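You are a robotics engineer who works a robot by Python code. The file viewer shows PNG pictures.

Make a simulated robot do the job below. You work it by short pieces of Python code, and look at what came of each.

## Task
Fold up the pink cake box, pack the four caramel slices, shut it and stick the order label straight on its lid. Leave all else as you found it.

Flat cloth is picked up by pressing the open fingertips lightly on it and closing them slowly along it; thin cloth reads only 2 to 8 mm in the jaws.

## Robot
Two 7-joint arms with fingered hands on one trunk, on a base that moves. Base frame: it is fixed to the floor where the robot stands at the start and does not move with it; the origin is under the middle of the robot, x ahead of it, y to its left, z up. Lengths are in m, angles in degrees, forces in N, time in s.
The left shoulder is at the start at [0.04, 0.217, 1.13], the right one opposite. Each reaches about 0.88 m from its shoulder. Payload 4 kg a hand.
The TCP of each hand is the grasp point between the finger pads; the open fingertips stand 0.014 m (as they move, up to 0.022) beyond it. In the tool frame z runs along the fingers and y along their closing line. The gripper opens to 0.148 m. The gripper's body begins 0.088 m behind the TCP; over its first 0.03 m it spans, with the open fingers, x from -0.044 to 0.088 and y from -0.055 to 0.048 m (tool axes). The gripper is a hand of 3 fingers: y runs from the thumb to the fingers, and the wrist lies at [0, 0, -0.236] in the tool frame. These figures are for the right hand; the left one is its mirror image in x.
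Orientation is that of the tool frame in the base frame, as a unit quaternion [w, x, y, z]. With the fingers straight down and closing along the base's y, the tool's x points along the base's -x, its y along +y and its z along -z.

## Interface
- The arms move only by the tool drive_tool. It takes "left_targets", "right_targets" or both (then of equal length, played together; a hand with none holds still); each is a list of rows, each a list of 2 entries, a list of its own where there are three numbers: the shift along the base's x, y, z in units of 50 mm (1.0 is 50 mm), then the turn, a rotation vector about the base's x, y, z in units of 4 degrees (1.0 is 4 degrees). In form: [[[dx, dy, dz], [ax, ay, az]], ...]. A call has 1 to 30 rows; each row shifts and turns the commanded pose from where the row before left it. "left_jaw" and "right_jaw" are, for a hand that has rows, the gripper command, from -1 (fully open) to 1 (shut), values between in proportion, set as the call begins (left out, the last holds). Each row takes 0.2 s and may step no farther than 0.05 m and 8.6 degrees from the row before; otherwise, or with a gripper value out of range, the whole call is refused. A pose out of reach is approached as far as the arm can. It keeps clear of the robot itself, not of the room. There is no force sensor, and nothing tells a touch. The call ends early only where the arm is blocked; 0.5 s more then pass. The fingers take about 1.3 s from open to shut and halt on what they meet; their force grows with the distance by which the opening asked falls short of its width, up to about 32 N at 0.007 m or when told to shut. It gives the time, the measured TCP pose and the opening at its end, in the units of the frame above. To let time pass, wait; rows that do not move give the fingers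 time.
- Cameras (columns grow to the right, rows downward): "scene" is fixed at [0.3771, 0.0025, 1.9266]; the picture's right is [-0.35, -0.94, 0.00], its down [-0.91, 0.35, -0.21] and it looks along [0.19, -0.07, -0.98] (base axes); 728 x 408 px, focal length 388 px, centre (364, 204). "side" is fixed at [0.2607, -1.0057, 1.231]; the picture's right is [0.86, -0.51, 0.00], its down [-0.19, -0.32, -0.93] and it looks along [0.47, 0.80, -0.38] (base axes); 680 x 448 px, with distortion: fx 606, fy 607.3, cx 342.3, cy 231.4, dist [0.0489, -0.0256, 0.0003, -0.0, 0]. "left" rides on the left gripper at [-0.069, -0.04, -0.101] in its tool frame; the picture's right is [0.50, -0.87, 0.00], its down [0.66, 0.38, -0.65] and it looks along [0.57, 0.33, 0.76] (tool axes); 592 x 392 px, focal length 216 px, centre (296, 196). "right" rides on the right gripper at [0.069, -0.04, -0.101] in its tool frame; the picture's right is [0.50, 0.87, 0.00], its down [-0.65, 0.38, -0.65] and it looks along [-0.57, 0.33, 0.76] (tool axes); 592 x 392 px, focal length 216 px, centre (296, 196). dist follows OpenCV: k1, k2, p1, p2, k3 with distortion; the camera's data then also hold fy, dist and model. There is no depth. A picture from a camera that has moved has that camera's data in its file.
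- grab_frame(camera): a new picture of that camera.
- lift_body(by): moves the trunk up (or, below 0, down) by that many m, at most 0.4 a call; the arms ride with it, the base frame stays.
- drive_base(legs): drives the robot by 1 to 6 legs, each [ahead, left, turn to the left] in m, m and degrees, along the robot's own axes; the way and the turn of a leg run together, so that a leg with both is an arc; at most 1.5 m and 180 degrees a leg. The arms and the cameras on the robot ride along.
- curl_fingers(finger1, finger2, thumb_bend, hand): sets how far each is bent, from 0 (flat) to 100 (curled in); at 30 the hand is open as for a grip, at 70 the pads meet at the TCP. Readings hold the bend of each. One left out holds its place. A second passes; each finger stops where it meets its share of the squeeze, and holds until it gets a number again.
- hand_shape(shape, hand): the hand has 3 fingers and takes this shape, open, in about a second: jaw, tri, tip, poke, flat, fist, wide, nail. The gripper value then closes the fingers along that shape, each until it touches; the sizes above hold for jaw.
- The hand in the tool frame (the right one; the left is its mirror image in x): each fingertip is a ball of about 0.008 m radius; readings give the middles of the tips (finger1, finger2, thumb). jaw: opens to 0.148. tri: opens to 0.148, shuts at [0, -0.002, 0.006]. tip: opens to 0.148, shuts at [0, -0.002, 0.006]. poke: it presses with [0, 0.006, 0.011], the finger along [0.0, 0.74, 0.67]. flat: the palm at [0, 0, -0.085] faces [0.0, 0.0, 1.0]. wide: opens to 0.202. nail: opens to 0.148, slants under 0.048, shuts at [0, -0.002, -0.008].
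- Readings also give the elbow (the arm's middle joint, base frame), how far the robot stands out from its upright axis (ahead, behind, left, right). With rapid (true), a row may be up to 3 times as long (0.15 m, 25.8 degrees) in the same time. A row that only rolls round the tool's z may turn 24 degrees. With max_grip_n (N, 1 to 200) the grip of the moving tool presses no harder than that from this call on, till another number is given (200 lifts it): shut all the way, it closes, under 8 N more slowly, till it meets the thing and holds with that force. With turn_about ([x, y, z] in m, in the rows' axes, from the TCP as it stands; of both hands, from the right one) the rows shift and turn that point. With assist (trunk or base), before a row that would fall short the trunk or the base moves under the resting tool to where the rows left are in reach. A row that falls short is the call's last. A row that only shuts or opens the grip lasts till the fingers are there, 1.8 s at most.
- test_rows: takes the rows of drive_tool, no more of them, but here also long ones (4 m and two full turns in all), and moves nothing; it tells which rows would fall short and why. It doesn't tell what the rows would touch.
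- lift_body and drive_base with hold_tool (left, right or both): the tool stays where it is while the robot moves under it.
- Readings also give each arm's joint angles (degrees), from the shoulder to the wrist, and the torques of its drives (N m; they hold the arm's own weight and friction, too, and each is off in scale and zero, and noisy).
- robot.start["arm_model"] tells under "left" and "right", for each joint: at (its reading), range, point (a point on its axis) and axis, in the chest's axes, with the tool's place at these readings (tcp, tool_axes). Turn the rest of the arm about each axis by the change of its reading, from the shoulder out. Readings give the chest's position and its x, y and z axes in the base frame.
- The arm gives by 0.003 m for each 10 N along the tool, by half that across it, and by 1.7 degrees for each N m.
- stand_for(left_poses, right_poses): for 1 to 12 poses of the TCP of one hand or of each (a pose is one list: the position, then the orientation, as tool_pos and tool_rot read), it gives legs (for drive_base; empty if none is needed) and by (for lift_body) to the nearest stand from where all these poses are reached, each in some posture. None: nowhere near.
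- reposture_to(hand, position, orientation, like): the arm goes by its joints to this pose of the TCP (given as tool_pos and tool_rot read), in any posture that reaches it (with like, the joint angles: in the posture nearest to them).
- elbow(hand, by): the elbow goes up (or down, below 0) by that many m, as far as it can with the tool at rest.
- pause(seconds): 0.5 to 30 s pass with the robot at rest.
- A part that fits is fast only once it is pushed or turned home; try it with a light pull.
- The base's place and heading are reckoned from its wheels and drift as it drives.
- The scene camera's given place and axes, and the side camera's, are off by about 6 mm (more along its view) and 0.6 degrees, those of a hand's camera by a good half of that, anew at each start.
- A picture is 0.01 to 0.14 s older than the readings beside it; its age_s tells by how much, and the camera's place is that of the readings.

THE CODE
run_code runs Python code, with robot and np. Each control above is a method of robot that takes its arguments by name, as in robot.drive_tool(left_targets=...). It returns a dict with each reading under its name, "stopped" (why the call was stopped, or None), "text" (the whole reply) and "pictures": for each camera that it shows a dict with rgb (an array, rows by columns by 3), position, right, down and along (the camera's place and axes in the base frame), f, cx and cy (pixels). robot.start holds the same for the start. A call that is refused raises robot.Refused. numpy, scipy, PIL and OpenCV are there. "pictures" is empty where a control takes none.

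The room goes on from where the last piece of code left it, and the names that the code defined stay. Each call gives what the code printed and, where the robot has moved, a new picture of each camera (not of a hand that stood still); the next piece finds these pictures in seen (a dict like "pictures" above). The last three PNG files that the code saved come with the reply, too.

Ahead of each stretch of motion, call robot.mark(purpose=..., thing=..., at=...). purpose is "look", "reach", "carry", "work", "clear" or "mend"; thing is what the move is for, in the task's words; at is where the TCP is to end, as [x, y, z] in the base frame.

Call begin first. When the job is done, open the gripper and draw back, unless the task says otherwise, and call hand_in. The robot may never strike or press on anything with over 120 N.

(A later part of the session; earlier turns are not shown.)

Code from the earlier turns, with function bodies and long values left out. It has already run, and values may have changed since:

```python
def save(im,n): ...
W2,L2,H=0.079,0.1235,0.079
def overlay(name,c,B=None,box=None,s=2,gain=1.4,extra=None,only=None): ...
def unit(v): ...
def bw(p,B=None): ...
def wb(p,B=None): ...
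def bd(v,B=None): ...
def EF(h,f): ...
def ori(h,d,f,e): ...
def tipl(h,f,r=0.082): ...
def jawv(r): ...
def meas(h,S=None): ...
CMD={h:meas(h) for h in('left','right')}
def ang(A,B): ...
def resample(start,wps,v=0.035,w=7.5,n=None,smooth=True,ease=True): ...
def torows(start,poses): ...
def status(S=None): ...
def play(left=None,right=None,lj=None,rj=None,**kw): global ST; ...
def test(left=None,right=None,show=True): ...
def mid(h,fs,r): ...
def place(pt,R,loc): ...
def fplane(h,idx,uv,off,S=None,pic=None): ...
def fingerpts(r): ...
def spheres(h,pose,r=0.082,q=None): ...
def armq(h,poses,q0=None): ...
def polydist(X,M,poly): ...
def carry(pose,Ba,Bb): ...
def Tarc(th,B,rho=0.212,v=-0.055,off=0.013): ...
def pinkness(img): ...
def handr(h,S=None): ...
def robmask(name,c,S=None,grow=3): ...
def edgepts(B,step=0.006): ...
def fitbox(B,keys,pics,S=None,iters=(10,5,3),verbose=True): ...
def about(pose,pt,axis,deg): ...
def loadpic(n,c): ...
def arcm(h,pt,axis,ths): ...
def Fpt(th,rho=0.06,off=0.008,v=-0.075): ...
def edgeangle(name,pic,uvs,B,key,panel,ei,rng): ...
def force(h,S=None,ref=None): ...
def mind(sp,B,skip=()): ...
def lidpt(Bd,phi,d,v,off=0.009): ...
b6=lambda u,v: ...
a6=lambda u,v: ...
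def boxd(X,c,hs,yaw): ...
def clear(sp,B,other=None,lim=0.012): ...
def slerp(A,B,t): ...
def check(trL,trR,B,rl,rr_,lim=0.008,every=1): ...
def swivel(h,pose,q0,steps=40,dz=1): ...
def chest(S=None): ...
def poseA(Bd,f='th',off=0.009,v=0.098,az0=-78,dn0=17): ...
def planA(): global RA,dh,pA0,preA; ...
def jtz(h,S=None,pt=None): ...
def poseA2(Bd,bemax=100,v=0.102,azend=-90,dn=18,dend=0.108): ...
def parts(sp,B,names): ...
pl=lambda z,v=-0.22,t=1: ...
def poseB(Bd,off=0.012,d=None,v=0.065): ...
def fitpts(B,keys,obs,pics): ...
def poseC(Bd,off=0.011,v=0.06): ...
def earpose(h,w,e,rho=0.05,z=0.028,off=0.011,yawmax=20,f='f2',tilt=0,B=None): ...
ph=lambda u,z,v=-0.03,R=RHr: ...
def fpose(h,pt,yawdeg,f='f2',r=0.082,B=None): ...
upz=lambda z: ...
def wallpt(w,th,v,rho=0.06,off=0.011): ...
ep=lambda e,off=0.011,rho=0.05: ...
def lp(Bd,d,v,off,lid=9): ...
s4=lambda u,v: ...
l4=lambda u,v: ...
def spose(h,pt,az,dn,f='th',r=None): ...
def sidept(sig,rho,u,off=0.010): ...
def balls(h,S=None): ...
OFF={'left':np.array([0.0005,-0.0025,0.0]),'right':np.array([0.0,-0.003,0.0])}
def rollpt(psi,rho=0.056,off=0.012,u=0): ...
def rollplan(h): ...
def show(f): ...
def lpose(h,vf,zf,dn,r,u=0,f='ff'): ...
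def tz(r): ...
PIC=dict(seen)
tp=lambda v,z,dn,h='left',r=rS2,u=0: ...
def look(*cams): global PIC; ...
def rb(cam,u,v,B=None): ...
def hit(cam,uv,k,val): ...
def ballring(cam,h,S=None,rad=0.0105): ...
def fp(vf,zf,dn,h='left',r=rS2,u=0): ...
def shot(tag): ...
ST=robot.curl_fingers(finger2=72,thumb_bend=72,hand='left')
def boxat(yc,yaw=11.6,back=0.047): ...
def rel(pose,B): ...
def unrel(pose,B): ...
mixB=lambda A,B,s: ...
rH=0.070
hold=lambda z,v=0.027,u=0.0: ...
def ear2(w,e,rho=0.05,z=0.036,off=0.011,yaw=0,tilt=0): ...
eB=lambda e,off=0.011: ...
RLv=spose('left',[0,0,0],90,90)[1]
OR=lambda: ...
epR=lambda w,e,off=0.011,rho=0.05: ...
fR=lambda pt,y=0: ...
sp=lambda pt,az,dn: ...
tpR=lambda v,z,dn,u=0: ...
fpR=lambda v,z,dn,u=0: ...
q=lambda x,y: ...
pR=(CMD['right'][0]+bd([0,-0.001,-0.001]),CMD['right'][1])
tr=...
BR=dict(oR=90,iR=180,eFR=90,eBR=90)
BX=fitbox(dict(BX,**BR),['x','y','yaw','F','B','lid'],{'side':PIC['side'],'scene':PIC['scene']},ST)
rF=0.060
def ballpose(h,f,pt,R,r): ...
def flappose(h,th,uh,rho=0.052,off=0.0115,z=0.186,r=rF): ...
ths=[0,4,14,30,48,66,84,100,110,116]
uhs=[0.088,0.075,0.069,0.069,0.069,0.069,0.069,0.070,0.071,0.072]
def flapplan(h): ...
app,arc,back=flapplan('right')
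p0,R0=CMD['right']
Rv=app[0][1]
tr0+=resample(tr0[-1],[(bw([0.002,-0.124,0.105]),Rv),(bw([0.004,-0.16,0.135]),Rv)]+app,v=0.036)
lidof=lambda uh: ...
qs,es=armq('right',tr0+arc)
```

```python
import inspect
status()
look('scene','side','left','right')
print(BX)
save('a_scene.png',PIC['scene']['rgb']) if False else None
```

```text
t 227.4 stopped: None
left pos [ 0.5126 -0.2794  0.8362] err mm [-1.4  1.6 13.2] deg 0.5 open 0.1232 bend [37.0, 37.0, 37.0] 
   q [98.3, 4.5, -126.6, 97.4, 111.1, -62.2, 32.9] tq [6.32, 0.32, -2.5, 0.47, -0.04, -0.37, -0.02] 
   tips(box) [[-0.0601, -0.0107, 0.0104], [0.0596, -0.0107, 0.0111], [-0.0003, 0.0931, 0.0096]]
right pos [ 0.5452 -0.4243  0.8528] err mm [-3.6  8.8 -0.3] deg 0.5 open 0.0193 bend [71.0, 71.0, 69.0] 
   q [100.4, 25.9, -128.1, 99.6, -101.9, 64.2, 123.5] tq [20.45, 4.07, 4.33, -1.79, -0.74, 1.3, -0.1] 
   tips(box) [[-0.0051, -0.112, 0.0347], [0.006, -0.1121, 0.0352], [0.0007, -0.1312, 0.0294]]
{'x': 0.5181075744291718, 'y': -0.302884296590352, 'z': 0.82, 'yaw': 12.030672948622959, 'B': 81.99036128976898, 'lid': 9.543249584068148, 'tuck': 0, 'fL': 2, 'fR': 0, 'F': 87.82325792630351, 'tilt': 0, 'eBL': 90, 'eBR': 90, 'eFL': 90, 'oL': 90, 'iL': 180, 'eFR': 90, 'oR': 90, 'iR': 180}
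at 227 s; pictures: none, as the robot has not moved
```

```python
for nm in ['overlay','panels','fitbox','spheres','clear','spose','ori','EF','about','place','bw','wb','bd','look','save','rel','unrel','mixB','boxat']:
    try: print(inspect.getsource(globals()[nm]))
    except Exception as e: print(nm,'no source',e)
overlay('o_scene.png',PIC['scene'],BX,s=2)
overlay('o_side.png',PIC['side'],BX,s=2)
```

```text
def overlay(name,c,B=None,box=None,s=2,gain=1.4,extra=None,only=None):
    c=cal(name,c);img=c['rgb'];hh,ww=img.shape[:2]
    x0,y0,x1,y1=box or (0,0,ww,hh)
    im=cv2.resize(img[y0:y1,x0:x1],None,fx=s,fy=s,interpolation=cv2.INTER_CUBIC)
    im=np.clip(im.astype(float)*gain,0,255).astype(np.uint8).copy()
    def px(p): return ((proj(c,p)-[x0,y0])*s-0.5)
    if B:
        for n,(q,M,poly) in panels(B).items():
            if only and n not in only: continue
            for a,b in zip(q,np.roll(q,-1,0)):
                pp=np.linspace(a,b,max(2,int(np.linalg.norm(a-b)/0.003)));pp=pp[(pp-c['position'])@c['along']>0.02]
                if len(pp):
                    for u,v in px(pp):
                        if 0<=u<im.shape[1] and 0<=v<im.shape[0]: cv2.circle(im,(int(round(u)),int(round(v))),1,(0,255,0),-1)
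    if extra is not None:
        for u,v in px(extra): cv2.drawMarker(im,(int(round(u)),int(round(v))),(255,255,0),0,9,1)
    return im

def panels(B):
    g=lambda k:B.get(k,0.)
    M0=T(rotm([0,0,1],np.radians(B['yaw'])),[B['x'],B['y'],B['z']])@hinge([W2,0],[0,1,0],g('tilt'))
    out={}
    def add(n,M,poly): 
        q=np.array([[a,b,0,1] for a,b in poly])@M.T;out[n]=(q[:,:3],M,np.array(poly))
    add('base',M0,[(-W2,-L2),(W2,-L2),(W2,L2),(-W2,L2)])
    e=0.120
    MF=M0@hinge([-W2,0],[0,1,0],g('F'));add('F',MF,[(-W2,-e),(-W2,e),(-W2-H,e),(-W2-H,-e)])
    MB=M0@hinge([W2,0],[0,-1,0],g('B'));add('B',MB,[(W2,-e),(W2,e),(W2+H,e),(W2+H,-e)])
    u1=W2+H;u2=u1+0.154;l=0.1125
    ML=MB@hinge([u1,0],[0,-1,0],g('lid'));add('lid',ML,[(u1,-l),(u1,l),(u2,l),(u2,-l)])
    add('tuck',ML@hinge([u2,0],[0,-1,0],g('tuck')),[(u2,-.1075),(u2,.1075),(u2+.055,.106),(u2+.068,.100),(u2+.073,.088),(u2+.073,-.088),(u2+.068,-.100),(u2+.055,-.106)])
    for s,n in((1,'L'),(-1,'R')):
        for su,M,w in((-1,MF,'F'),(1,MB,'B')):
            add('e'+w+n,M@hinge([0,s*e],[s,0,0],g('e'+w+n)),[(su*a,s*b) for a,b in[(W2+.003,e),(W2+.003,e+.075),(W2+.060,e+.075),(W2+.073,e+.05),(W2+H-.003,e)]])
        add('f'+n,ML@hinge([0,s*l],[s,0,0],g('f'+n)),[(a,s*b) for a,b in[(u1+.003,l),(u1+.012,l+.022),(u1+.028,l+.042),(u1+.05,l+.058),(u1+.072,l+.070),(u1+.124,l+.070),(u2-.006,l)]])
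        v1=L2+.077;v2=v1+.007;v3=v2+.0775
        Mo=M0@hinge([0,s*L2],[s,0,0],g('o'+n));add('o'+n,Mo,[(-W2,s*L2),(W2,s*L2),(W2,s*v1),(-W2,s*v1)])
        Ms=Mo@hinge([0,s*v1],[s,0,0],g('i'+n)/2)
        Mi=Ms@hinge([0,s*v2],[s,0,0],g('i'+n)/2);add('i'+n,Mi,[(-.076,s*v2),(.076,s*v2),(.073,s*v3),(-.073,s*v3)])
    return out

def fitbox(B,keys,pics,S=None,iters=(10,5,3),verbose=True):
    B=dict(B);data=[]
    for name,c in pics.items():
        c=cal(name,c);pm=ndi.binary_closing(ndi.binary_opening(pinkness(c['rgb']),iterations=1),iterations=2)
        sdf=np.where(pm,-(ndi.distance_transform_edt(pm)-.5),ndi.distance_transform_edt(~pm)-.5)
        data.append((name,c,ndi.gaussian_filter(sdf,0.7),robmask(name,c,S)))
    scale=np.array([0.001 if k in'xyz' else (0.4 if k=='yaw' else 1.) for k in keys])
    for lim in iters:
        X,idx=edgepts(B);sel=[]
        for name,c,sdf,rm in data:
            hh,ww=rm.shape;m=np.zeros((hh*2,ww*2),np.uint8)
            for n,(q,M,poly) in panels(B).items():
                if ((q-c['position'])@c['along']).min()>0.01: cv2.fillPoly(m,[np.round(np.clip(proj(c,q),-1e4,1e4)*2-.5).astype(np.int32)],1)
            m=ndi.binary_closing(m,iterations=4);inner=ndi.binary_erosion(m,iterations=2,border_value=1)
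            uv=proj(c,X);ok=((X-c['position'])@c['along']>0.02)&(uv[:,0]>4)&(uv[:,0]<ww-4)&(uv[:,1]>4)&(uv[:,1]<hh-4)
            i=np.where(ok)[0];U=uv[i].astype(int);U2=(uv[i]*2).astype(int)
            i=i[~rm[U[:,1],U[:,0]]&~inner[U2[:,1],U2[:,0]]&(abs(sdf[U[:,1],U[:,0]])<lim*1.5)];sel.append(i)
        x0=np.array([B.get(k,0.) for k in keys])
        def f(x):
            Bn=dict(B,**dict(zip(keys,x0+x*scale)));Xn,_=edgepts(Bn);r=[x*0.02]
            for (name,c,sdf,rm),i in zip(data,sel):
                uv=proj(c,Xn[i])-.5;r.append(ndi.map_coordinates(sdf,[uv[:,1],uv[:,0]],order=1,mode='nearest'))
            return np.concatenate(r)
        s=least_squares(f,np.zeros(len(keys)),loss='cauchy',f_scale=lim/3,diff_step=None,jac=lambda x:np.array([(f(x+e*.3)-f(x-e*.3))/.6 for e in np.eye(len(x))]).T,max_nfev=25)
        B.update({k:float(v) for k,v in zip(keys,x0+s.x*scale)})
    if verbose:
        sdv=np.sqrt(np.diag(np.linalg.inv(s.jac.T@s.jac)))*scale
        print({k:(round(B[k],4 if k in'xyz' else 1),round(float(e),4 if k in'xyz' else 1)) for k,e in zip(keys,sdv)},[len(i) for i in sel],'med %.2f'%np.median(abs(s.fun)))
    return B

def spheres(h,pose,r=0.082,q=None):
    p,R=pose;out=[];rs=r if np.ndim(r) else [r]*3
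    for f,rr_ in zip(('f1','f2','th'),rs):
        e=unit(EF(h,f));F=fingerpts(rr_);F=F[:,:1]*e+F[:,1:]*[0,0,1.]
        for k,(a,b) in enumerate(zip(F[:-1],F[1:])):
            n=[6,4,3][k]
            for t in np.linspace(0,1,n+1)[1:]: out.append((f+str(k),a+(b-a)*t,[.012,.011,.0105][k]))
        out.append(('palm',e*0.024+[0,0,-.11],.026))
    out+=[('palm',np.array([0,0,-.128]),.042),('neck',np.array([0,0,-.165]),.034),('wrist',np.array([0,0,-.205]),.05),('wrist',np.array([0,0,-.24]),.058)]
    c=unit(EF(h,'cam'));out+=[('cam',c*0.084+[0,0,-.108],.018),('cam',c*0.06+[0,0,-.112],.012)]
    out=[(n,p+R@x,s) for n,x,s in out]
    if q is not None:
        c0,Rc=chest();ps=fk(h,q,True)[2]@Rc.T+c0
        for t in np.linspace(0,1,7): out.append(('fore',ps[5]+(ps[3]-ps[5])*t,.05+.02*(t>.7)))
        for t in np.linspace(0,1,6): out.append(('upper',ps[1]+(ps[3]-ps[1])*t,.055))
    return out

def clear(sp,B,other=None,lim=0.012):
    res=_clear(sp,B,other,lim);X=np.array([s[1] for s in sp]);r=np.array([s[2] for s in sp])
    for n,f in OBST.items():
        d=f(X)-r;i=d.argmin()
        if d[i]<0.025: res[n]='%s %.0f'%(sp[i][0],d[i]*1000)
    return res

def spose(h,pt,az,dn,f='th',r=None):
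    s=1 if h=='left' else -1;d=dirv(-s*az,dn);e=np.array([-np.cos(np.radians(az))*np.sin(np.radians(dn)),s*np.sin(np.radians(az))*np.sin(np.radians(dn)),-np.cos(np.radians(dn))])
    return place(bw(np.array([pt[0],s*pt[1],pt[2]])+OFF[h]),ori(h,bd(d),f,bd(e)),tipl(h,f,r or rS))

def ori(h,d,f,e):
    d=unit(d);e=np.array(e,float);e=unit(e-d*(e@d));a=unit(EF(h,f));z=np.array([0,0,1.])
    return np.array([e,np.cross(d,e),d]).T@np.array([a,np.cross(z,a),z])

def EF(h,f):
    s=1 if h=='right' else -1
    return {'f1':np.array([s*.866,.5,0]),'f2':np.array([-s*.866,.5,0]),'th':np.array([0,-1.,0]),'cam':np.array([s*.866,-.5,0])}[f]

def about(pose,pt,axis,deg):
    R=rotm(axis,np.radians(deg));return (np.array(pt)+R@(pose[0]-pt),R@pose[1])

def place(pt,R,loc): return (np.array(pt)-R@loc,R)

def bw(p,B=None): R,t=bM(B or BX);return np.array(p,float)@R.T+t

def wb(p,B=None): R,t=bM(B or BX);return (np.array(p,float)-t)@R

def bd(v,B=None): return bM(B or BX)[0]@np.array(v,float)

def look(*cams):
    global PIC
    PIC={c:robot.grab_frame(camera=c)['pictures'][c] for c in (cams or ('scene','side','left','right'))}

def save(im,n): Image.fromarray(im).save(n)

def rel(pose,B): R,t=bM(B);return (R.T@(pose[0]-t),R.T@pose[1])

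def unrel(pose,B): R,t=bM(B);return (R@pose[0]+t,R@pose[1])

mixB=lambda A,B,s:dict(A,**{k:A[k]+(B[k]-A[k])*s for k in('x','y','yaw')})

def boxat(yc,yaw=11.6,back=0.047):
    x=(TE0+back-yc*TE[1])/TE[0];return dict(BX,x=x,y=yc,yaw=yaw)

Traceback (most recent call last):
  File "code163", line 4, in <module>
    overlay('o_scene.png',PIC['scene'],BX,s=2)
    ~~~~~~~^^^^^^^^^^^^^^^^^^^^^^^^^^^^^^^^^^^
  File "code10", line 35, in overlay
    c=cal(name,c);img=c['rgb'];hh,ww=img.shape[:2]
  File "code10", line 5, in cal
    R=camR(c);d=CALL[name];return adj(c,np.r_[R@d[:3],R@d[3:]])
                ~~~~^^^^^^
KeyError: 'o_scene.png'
at 227 s; pictures: none, as the robot has not moved
```

```python
save(overlay('scene',PIC['scene'],BX,s=2,gain=1.1),'o_scene.png')
save(overlay('side',PIC['side'],BX,s=2,gain=1.1),'o_side.png')
print(ths,uhs,rF,len(tr0),len(arc),len(back),W2,L2,H)
for p in tr0+arc+back: print(wb(p[0]+p[1]@(unit(EF('right','f2'))*(rF+0.003)+[0,0,0.007])).round(3), wb(p[0]).round(3))
```

```text
[0, 4, 14, 30, 48, 66, 84, 100, 110, 116] [0.088, 0.075, 0.069, 0.069, 0.069, 0.069, 0.069, 0.07, 0.071, 0.072] 0.06 12 10 4 0.079 0.1235 0.079
[ 0.057 -0.099  0.027] [ 0.003 -0.131  0.033]
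[ 0.057 -0.098  0.031] [ 0.003 -0.13   0.037]
[ 0.057 -0.096  0.052] [ 0.003 -0.128  0.059]
[ 0.057 -0.097  0.08 ] [ 0.002 -0.129  0.087]
[ 0.057 -0.109  0.107] [ 0.003 -0.14   0.114]
[ 0.059 -0.131  0.128] [ 0.004 -0.163  0.135]
[ 0.061 -0.16   0.144] [ 0.006 -0.191  0.151]
[ 0.065 -0.187  0.159] [ 0.01  -0.219  0.166]
[ 0.078 -0.206  0.174] [ 0.023 -0.238  0.181]
[ 0.097 -0.206  0.183] [ 0.043 -0.237  0.19 ]
[ 0.109 -0.189  0.186] [ 0.055 -0.221  0.193]
[ 0.11  -0.172  0.186] [ 0.055 -0.204  0.193]
[ 0.101 -0.168  0.186] [ 0.047 -0.2    0.193]
[ 0.085 -0.169  0.186] [ 0.03  -0.201  0.193]
[ 0.07  -0.17   0.186] [ 0.015 -0.201  0.193]
[ 0.055 -0.167  0.186] [ 0.    -0.199  0.193]
[ 0.04  -0.16   0.186] [-0.015 -0.191  0.193]
[ 0.028 -0.148  0.186] [-0.026 -0.18   0.193]
[ 0.02  -0.133  0.186] [-0.034 -0.165  0.193]
[ 0.019 -0.119  0.186] [-0.036 -0.15   0.193]
[ 0.02  -0.11   0.186] [-0.034 -0.141  0.193]
[ 0.022 -0.104  0.186] [-0.032 -0.136  0.193]
[ 0.022 -0.115  0.186] [-0.033 -0.147  0.193]
[ 0.027 -0.132  0.186] [-0.028 -0.163  0.193]
[ 0.04 -0.15  0.19] [-0.015 -0.181  0.197]
[ 0.058 -0.165  0.205] [ 0.003 -0.197  0.212]
at 227 s; pictures: o_scene.png, o_side.png
```

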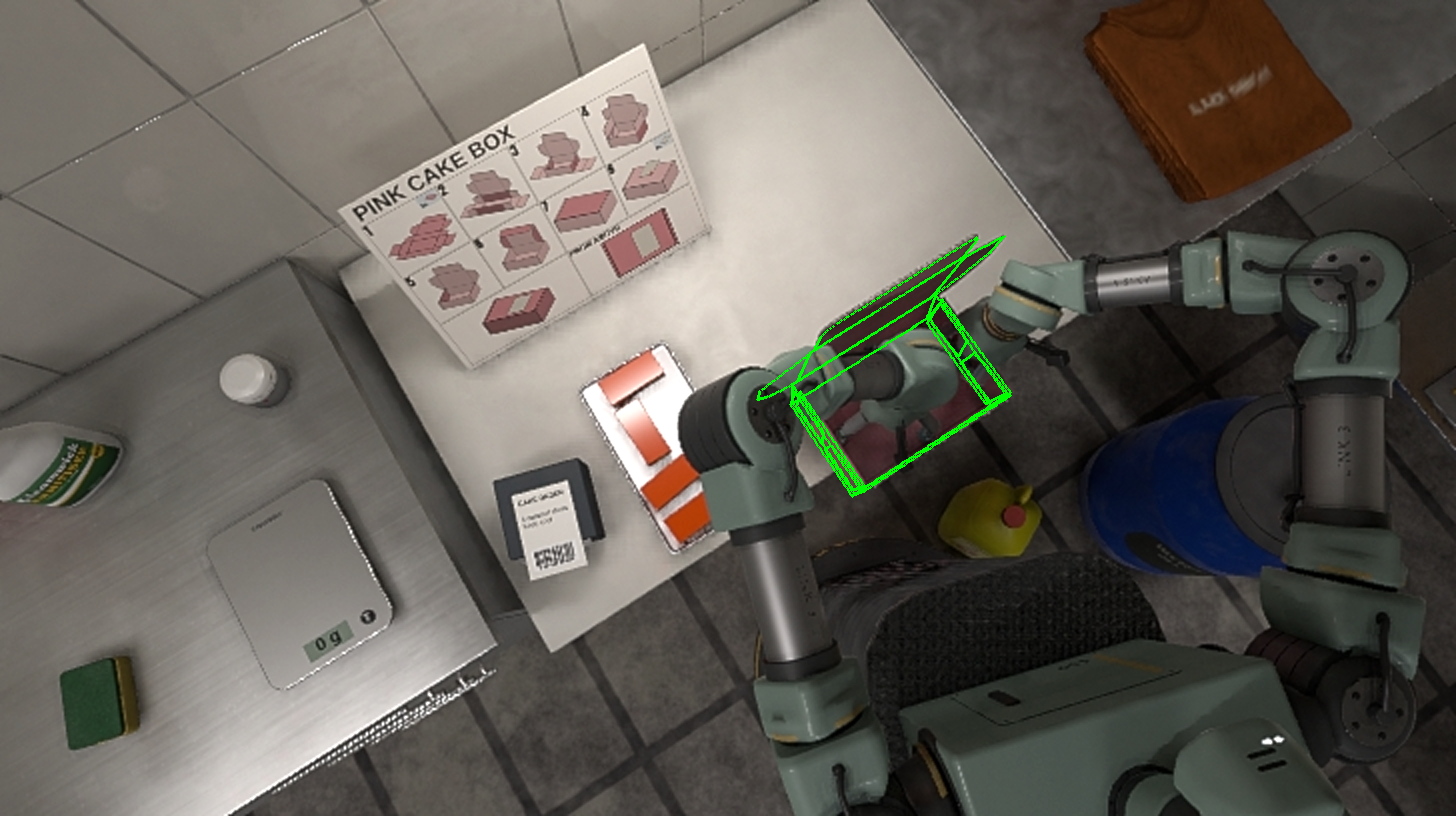

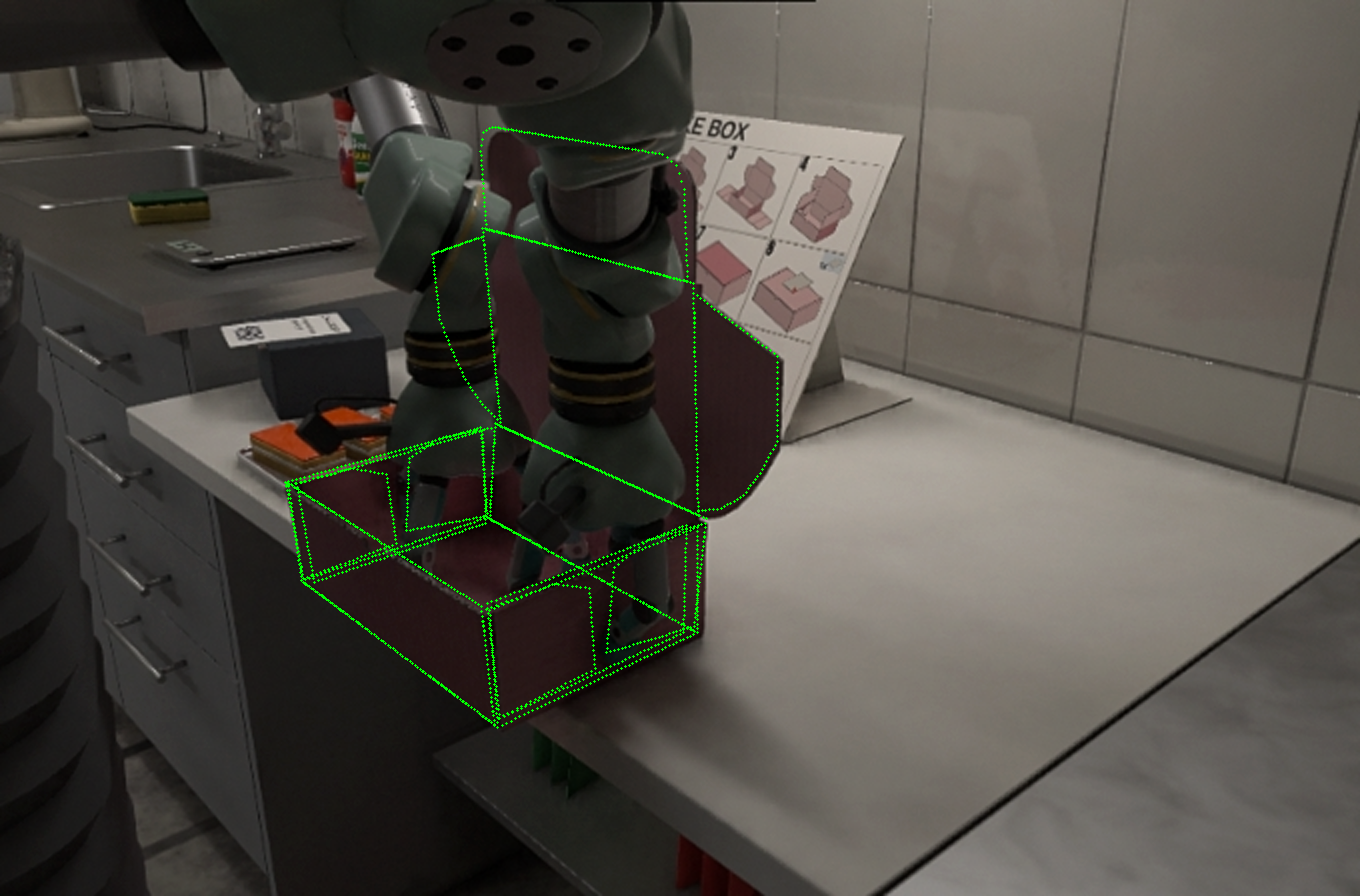

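```python
robot.mark(purpose='reach',thing='right side flap of the cake box lid',at=tr0[-1][0].tolist())
ok=play(right=tr0,rj=jawv(rF))
look('scene','side','right','left')
save(overlay('side',PIC['side'],BX,box=(120,40,460,400),s=3,gain=1.6),'o_side.png')
save(overlay('right',PIC['right'],BX,s=2,gain=1.6),'o_r.png')
status()
```

```text
t 230.9 stopped: None
left pos [ 0.5127 -0.2797  0.8365] err mm [-1.3  1.3 13.5] deg 0.7 open 0.1245 bend [37.0, 37.0, 37.0] 
   q [98.6, 4.9, -126.2, 97.5, 111.7, -62.3, 32.2] tq [6.62, -0.88, -2.24, 0.63, -0.21, -0.15, -0.06] 
   tips(box) [[-0.061, -0.0106, 0.0094], [0.0597, -0.011, 0.0112], [-0.0003, 0.0927, 0.0097]]
right pos [ 0.6111 -0.4871  1.0136] err mm [-3.6  3.3  0.6] deg 0.1 open 0.1046 bend [42.0, 42.0, 42.0] 
   q [115.1, 29.0, -124.2, 84.4, -90.2, 85.9, 93.0] tq [17.79, -0.12, 5.21, -1.85, -0.18, 0.0, -0.08] 
   tips(box) [[0.0, -0.1699, 0.1884], [0.1039, -0.1692, 0.1884], [0.0524, -0.2599, 0.1871]]
at 231 s; pictures: scene, right, side, o_side.png, o_r.png
```

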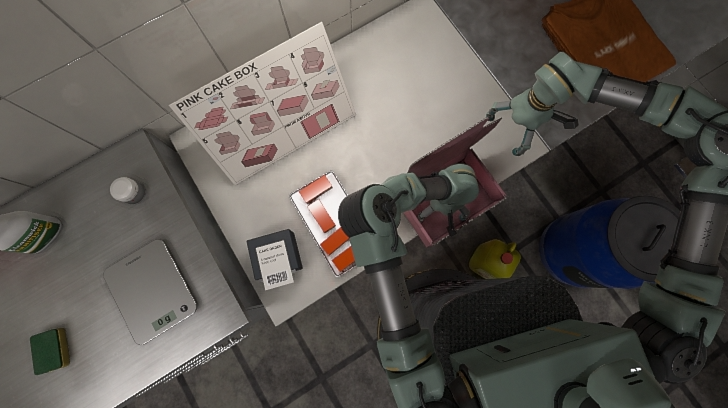

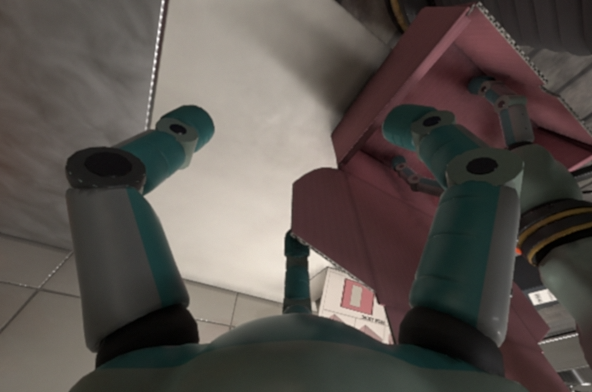

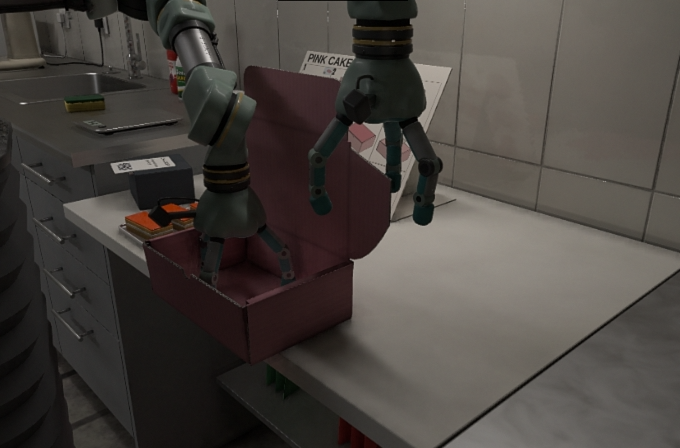

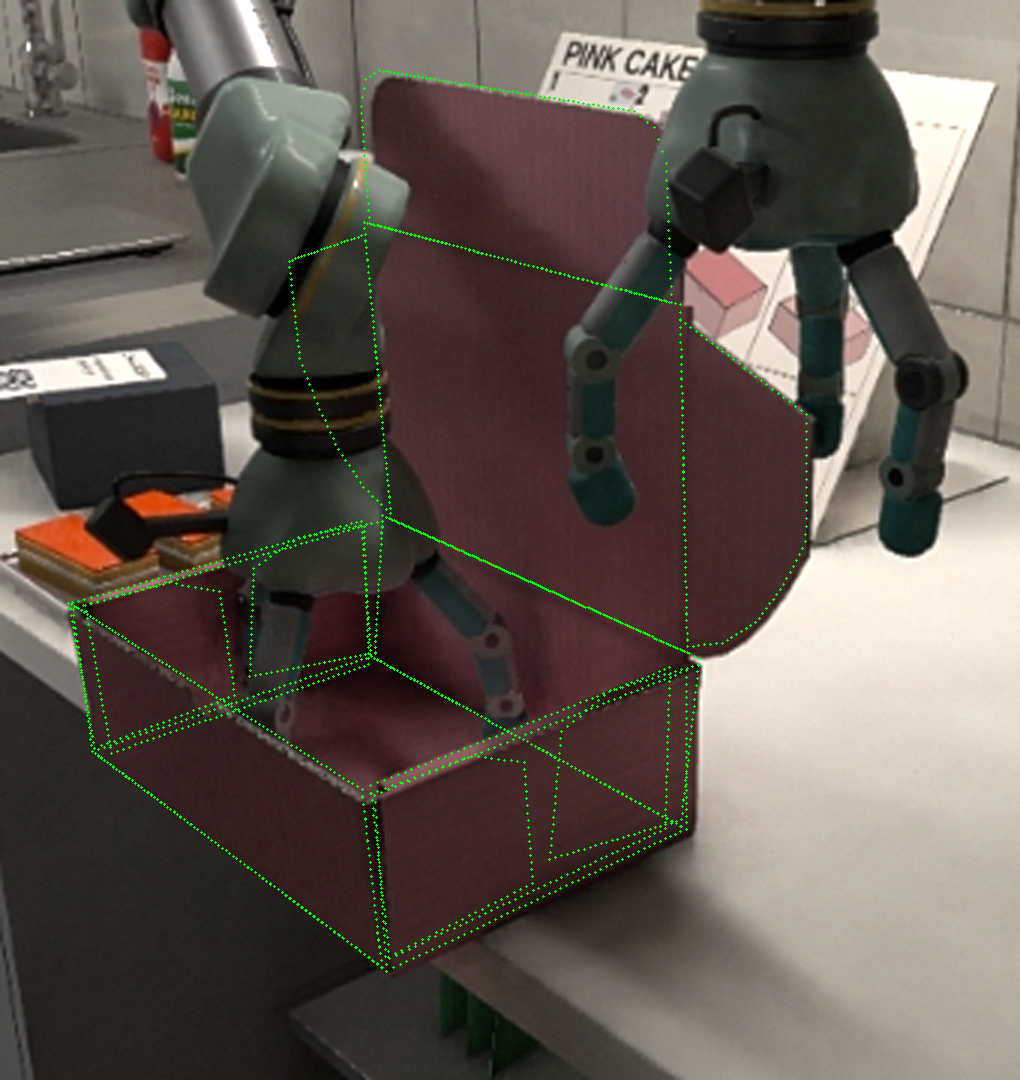

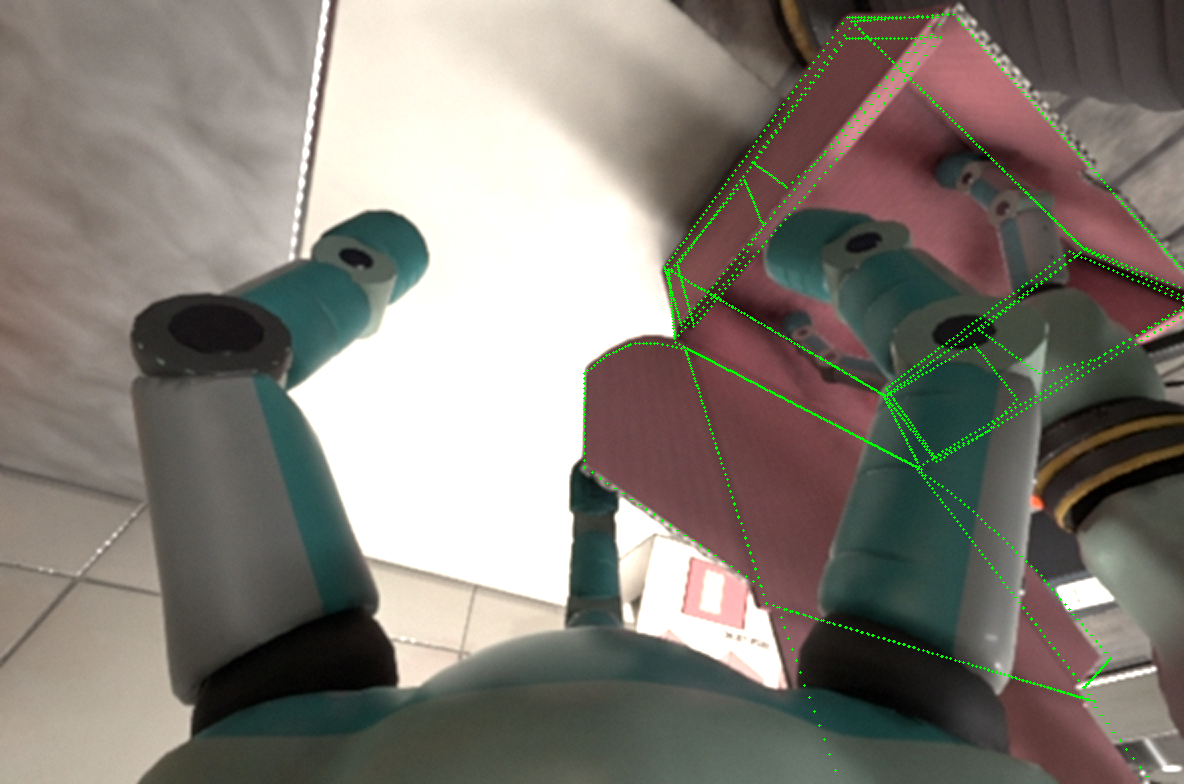

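```python
robot.mark(purpose='work',thing='right side flap of the cake box lid',at=arc[-1][0].tolist())
ok=play(right=arc)
look('scene','side','right','left')
save(overlay('side',PIC['side'],None,box=(120,40,460,400),s=3,gain=1.6),'o_side.png')
save(overlay('right',PIC['right'],None,s=2,gain=1.6),'o_r.png')
status()
```

```text
t 233.5 stopped: None
left pos [ 0.5126 -0.2797  0.8361] err mm [-1.4  1.3 13.1] deg 0.2 open 0.1231 bend [37.0, 37.0, 37.0] 
   q [98.6, 4.7, -126.4, 97.4, 111.9, -62.6, 32.2] tq [5.98, -0.7, -2.04, 0.07, -0.01, 0.04, -0.04] 
   tips(box) [[-0.0614, -0.0105, 0.0102], [0.0595, -0.0111, 0.0106], [-0.0002, 0.0928, 0.0098]]
right pos [ 0.5118 -0.4388  1.014 ] err mm [-2.9  3.4  1. ] deg 0.3 open 0.1023 bend [42.0, 43.0, 43.0] 
   q [118.9, 33.2, -120.9, 110.9, -95.1, 82.1, 117.4] tq [14.97, -2.11, 6.13, -1.21, 0.12, -0.11, -0.25] 
   tips(box) [[-0.087, -0.1018, 0.1888], [0.0154, -0.1008, 0.1876], [-0.0348, -0.1919, 0.1874]]
at 234 s; pictures: scene, right, side, o_side.png, o_r.png
```

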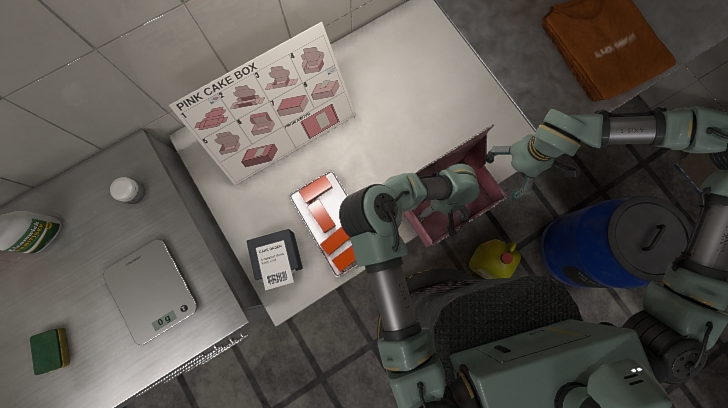

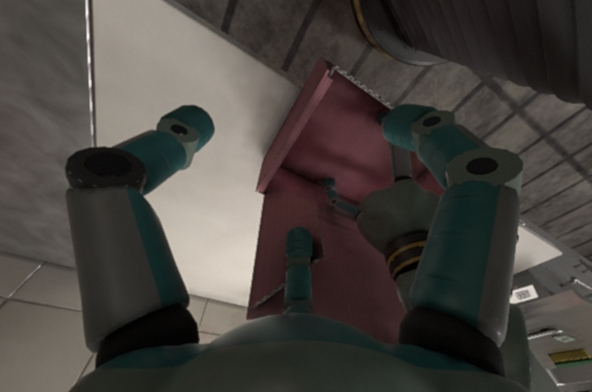

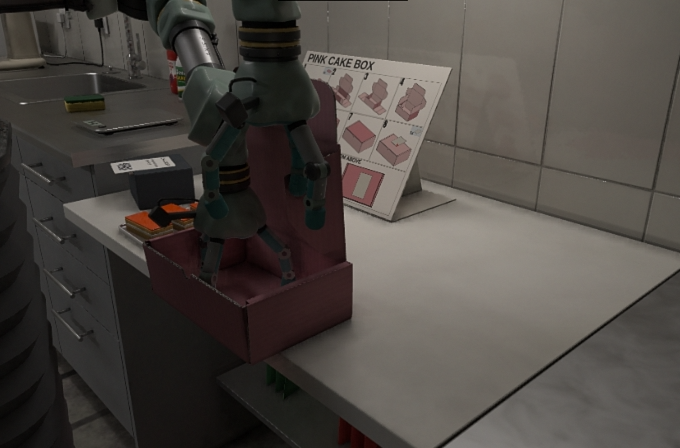

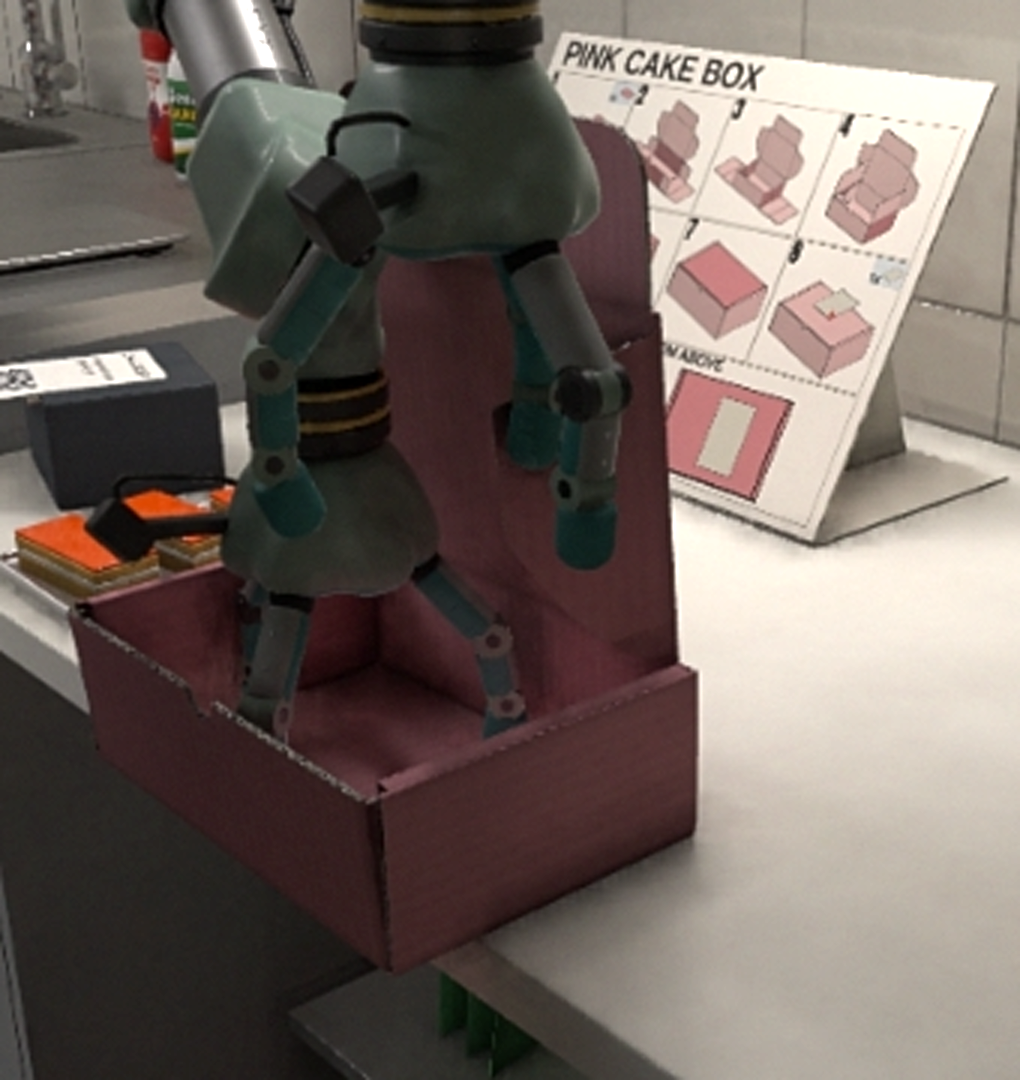

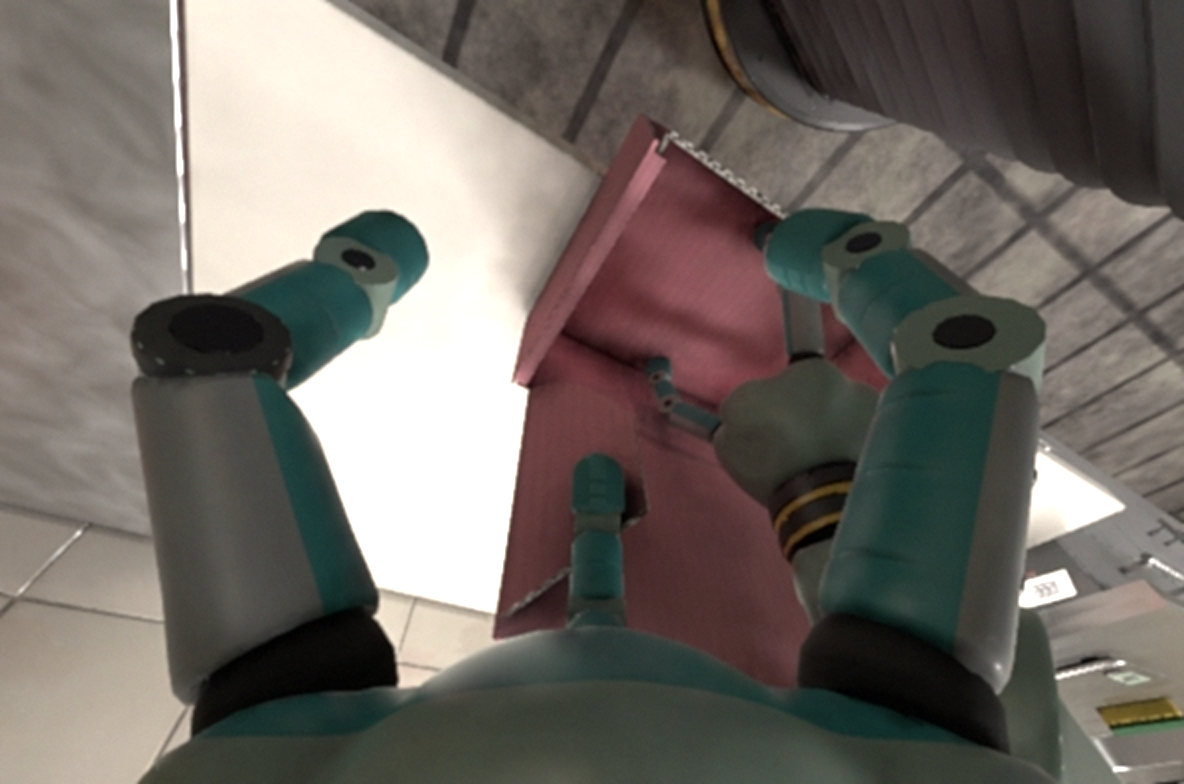

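```python
B1=dict(BX,fR=116,lid=17)
try:
    B1=fitpts(B1,['lid','fR'],[('right','fR',5,(648/2,517/2)),('right','lid',2,(495/2,637/2)),('side','fR',5,(120+493/3,40+410/3)),('side','lid',2,(120+661/3,40+314/3))],PIC)
except Exception as e: print(e)
save(overlay('side',PIC['side'],B1,box=(220,60,400,320),s=4,gain=2.2,only=['lid','fR','tuck']),'o_side.png')
save(overlay('right',PIC['right'],B1,box=(200,120,400,340),s=4,gain=2,only=['lid','fR','tuck']),'o_r.png')
print(B1)
```

```text
{'lid': -59.7, 'fR': 171.9} res [-53.8  27.4  91.4  -4.3  88.1   9.5 -20.7  15. ]
{'x': 0.5181075744291718, 'y': -0.302884296590352, 'z': 0.82, 'yaw': 12.030672948622959, 'B': 81.99036128976898, 'lid': -59.74446139418416, 'tuck': 0, 'fL': 2, 'fR': 171.87598307584477, 'F': 87.82325792630351, 'tilt': 0, 'eBL': 90, 'eBR': 90, 'eFL': 90, 'oL': 90, 'iL': 180, 'eFR': 90, 'oR': 90, 'iR': 180}
at 234 s; pictures: o_side.png, o_r.png
```

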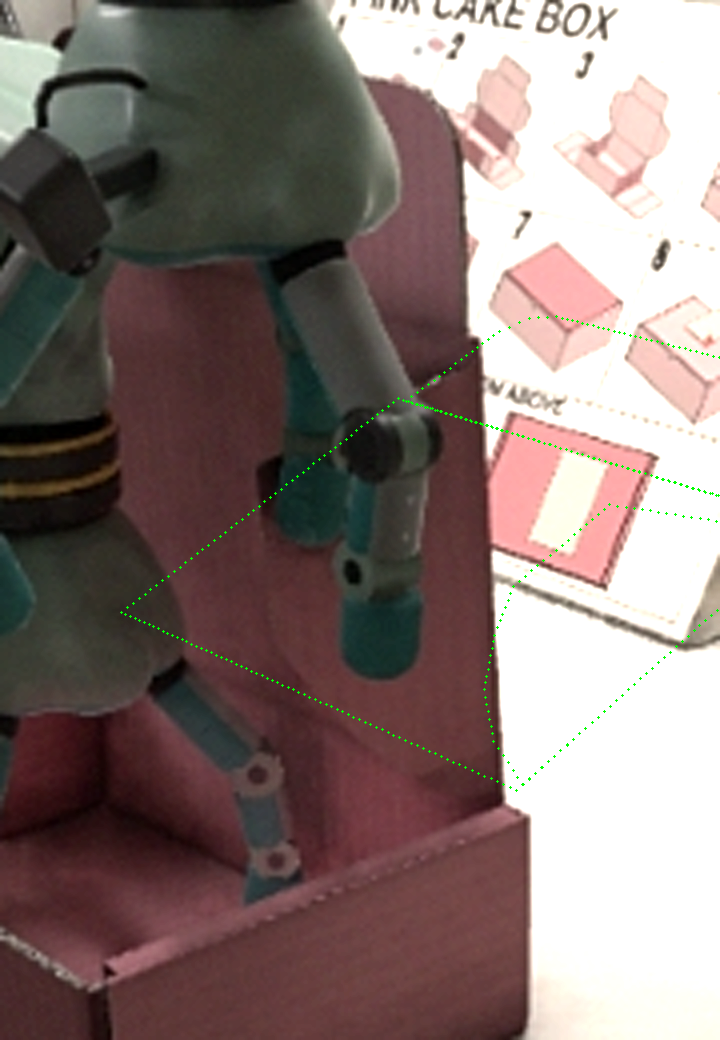

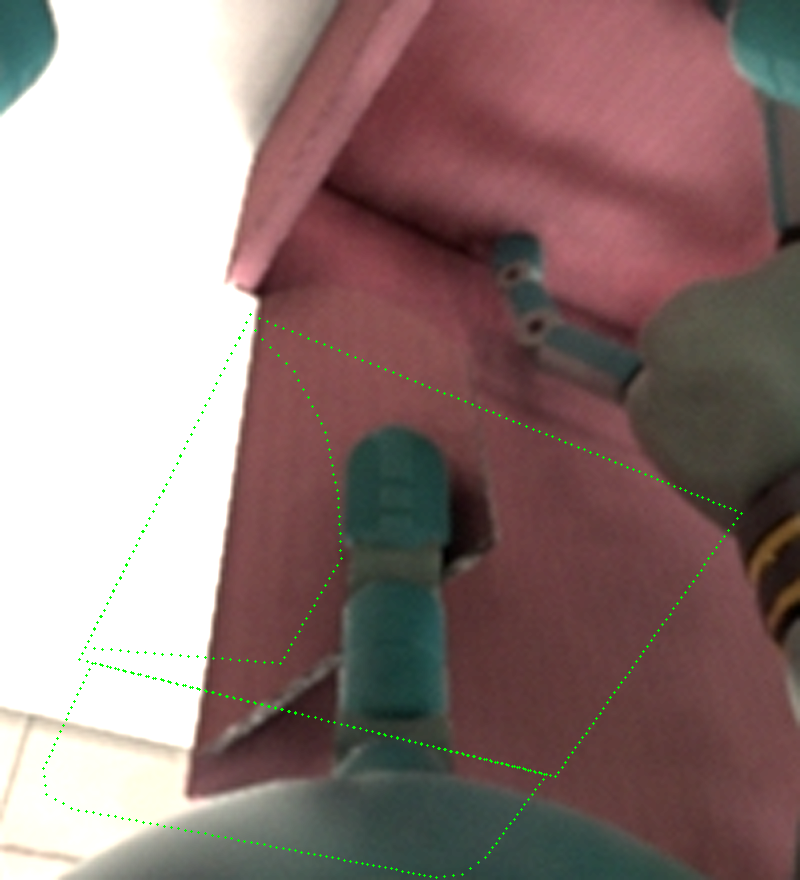

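```python
B1=dict(BX,fR=116,lid=17)
B1=fitpts(B1,['lid','fR'],[('right','fR',5,(200+496/4,120+540/4)),('right','lid',3,(200+188/4,120+797/4)),('side','fR',5,(220+258/4,60+465/4)),('side','lid',3,(220+481/4,60+338/4))],PIC)
save(overlay('side',PIC['side'],B1,box=(220,60,400,320),s=4,gain=2.2,only=['lid','fR','tuck']),'o_side.png')
save(overlay('right',PIC['right'],B1,box=(200,120,400,340),s=4,gain=2,only=['lid','fR','tuck']),'o_r.png')
```

```text
{'lid': 13.6, 'fR': 121.2} res [-0.6  0.2  0.3 -1.   0.  -0.5 -0.3 -0.7]
at 234 s; pictures: o_side.png, o_r.png
```

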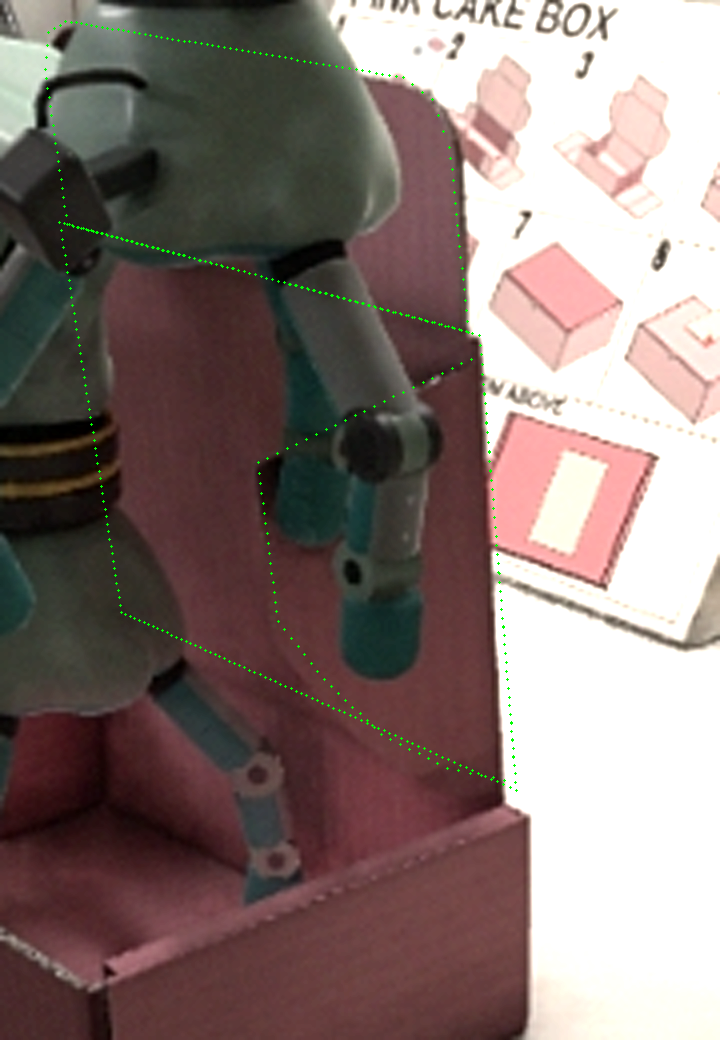

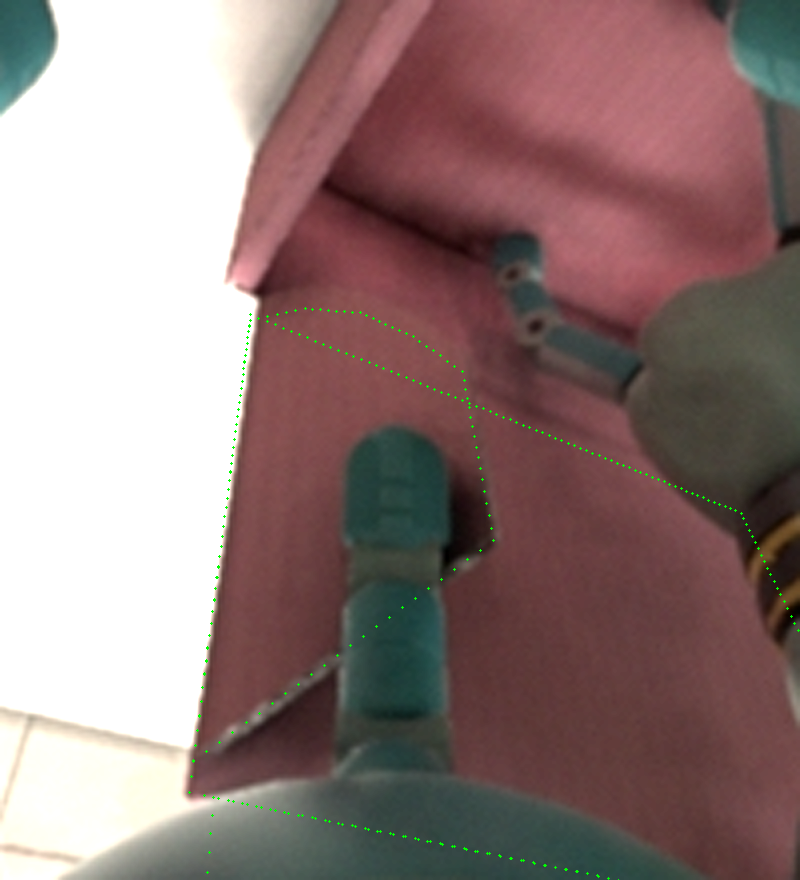

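```python
B0=dict(BX,fR=62);sh=bd([0.060,0,0]);Bn=dict(B0,x=B0['x']+sh[0],y=B0['y']+sh[1],yaw=12.0)
RRv=spose('right',[0,0,0],90,90)[1]
print(np.round(RLv,2),np.round(RRv,2),ang(RLv,spose('left',[0,0,0],90,90)[1]), wb(CMD['left'][0]))
rH=0.070
ss=[0,0,0.08,0.25,0.5,0.75,0.92,1.0,1.0]
# right, in the box frame
rp=[flappose('right',106,0.076),flappose('right',88,0.080),ballpose('right','f2',[0.024,-0.146,0.186],RRv,rF),ballpose('right','f2',[0.016,-0.154,0.186],RRv,rF),
    ballpose('right','f2',[0.002,-0.156,0.186],RRv,rF),ballpose('right','f2',[-0.011,-0.156,0.186],RRv,rF),ballpose('right','f2',[-0.019,-0.156,0.186],RRv,rF),ballpose('right','f2',[-0.022,-0.156,0.186],RRv,rF),ballpose('right','f2',[-0.022,-0.156,0.186],RRv,rF)]
Bs=[mixB(B0,Bn,s) for s in ss]
trR=[unrel(rel(p,BX),b) for p,b in zip(rp,Bs)]
trL=[unrel(rel(hold(z,0.024),BX),b) for z,b in zip([0.0,0.003,0.003,0.003,0.003,0.003,0.003,0.003,0.003],Bs)]
U=lambda p:unrel(rel(p,BX),Bn)
appL,arcL,backL=flapplan('left')
exitL=resample(trL[-1],[U(hold(0.06,0.024,-0.001)),U(hold(0.105,0.032,-0.004)),U(hold(0.135,0.09,-0.008)),U(hold(0.16,0.17,-0.005)),U(appL[0])],v=0.036)
holdR=lambda z,v=-0.024,u=0.0:(bw(np.array([u,v,z+0.006])+OFF['right']),RRv)
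enR=resample(trR[-1],[U(holdR(0.175,-0.15,-0.075)),U(holdR(0.15,-0.09,-0.06)),U(holdR(0.125,-0.045,-0.025)),U(holdR(0.105,-0.024,-0.004))],v=0.036)
k=len(exitL)-len(enR)+2
TL=trL+exitL;TR=trR+[trR[-1]]*k+enR
print(len(exitL),len(enR),k)
Bf=lambda i:(dict(Bs[i],fR=[106,88,76,66,62,62,62,62,62][i]) if i<len(Bs) else Bn)
check(TL,TR,Bf,rH,lambda i:rF if i<9 else rH,lim=0.006)
```

```text
[[ 0.98  0.21  0.  ]
 [ 0.21 -0.98 -0.  ]
 [ 0.    0.   -1.  ]] [[-0.98 -0.21 -0.  ]
 [-0.21  0.98  0.  ]
 [ 0.    0.   -1.  ]] 0.03067294862295916 [0.0005 0.0222 0.003 ]
10 7 5
0 L {'base': 'f12 -11', 'table': 'f22 -10'} R {'fR': 'f21 3'}
1 L {'base': 'f12 -9', 'table': 'f22 -6'} R {'fR': 'f21 1'}
2 L {'base': 'f12 -9', 'table': 'f22 -6'} R {}
3 L {'base': 'f12 -9', 'table': 'f22 -6'} R {'fR': 'f21 4'}
4 L {'base': 'f12 -9', 'table': 'f12 -6'} R {}
5 L {'base': 'f12 -9', 'table': 'f12 -6'} R {}
6 L {'base': 'f12 -9', 'table': 'f12 -6'} R {}
7 L {'base': 'f12 -9', 'table': 'f12 -6'} R {}
8 L {'base': 'f12 -9', 'table': 'f12 -6'} R {}
11 L {'iL': 'th2 3'} R {}
N 21 ik 0.0001 0.0002 [ 120.   41. -126.  113.  129.  -80.   12.] [ 104.   12. -119.   87.  -95.   78.  119.]
at 234 s; pictures: none, as the robot has not moved
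```

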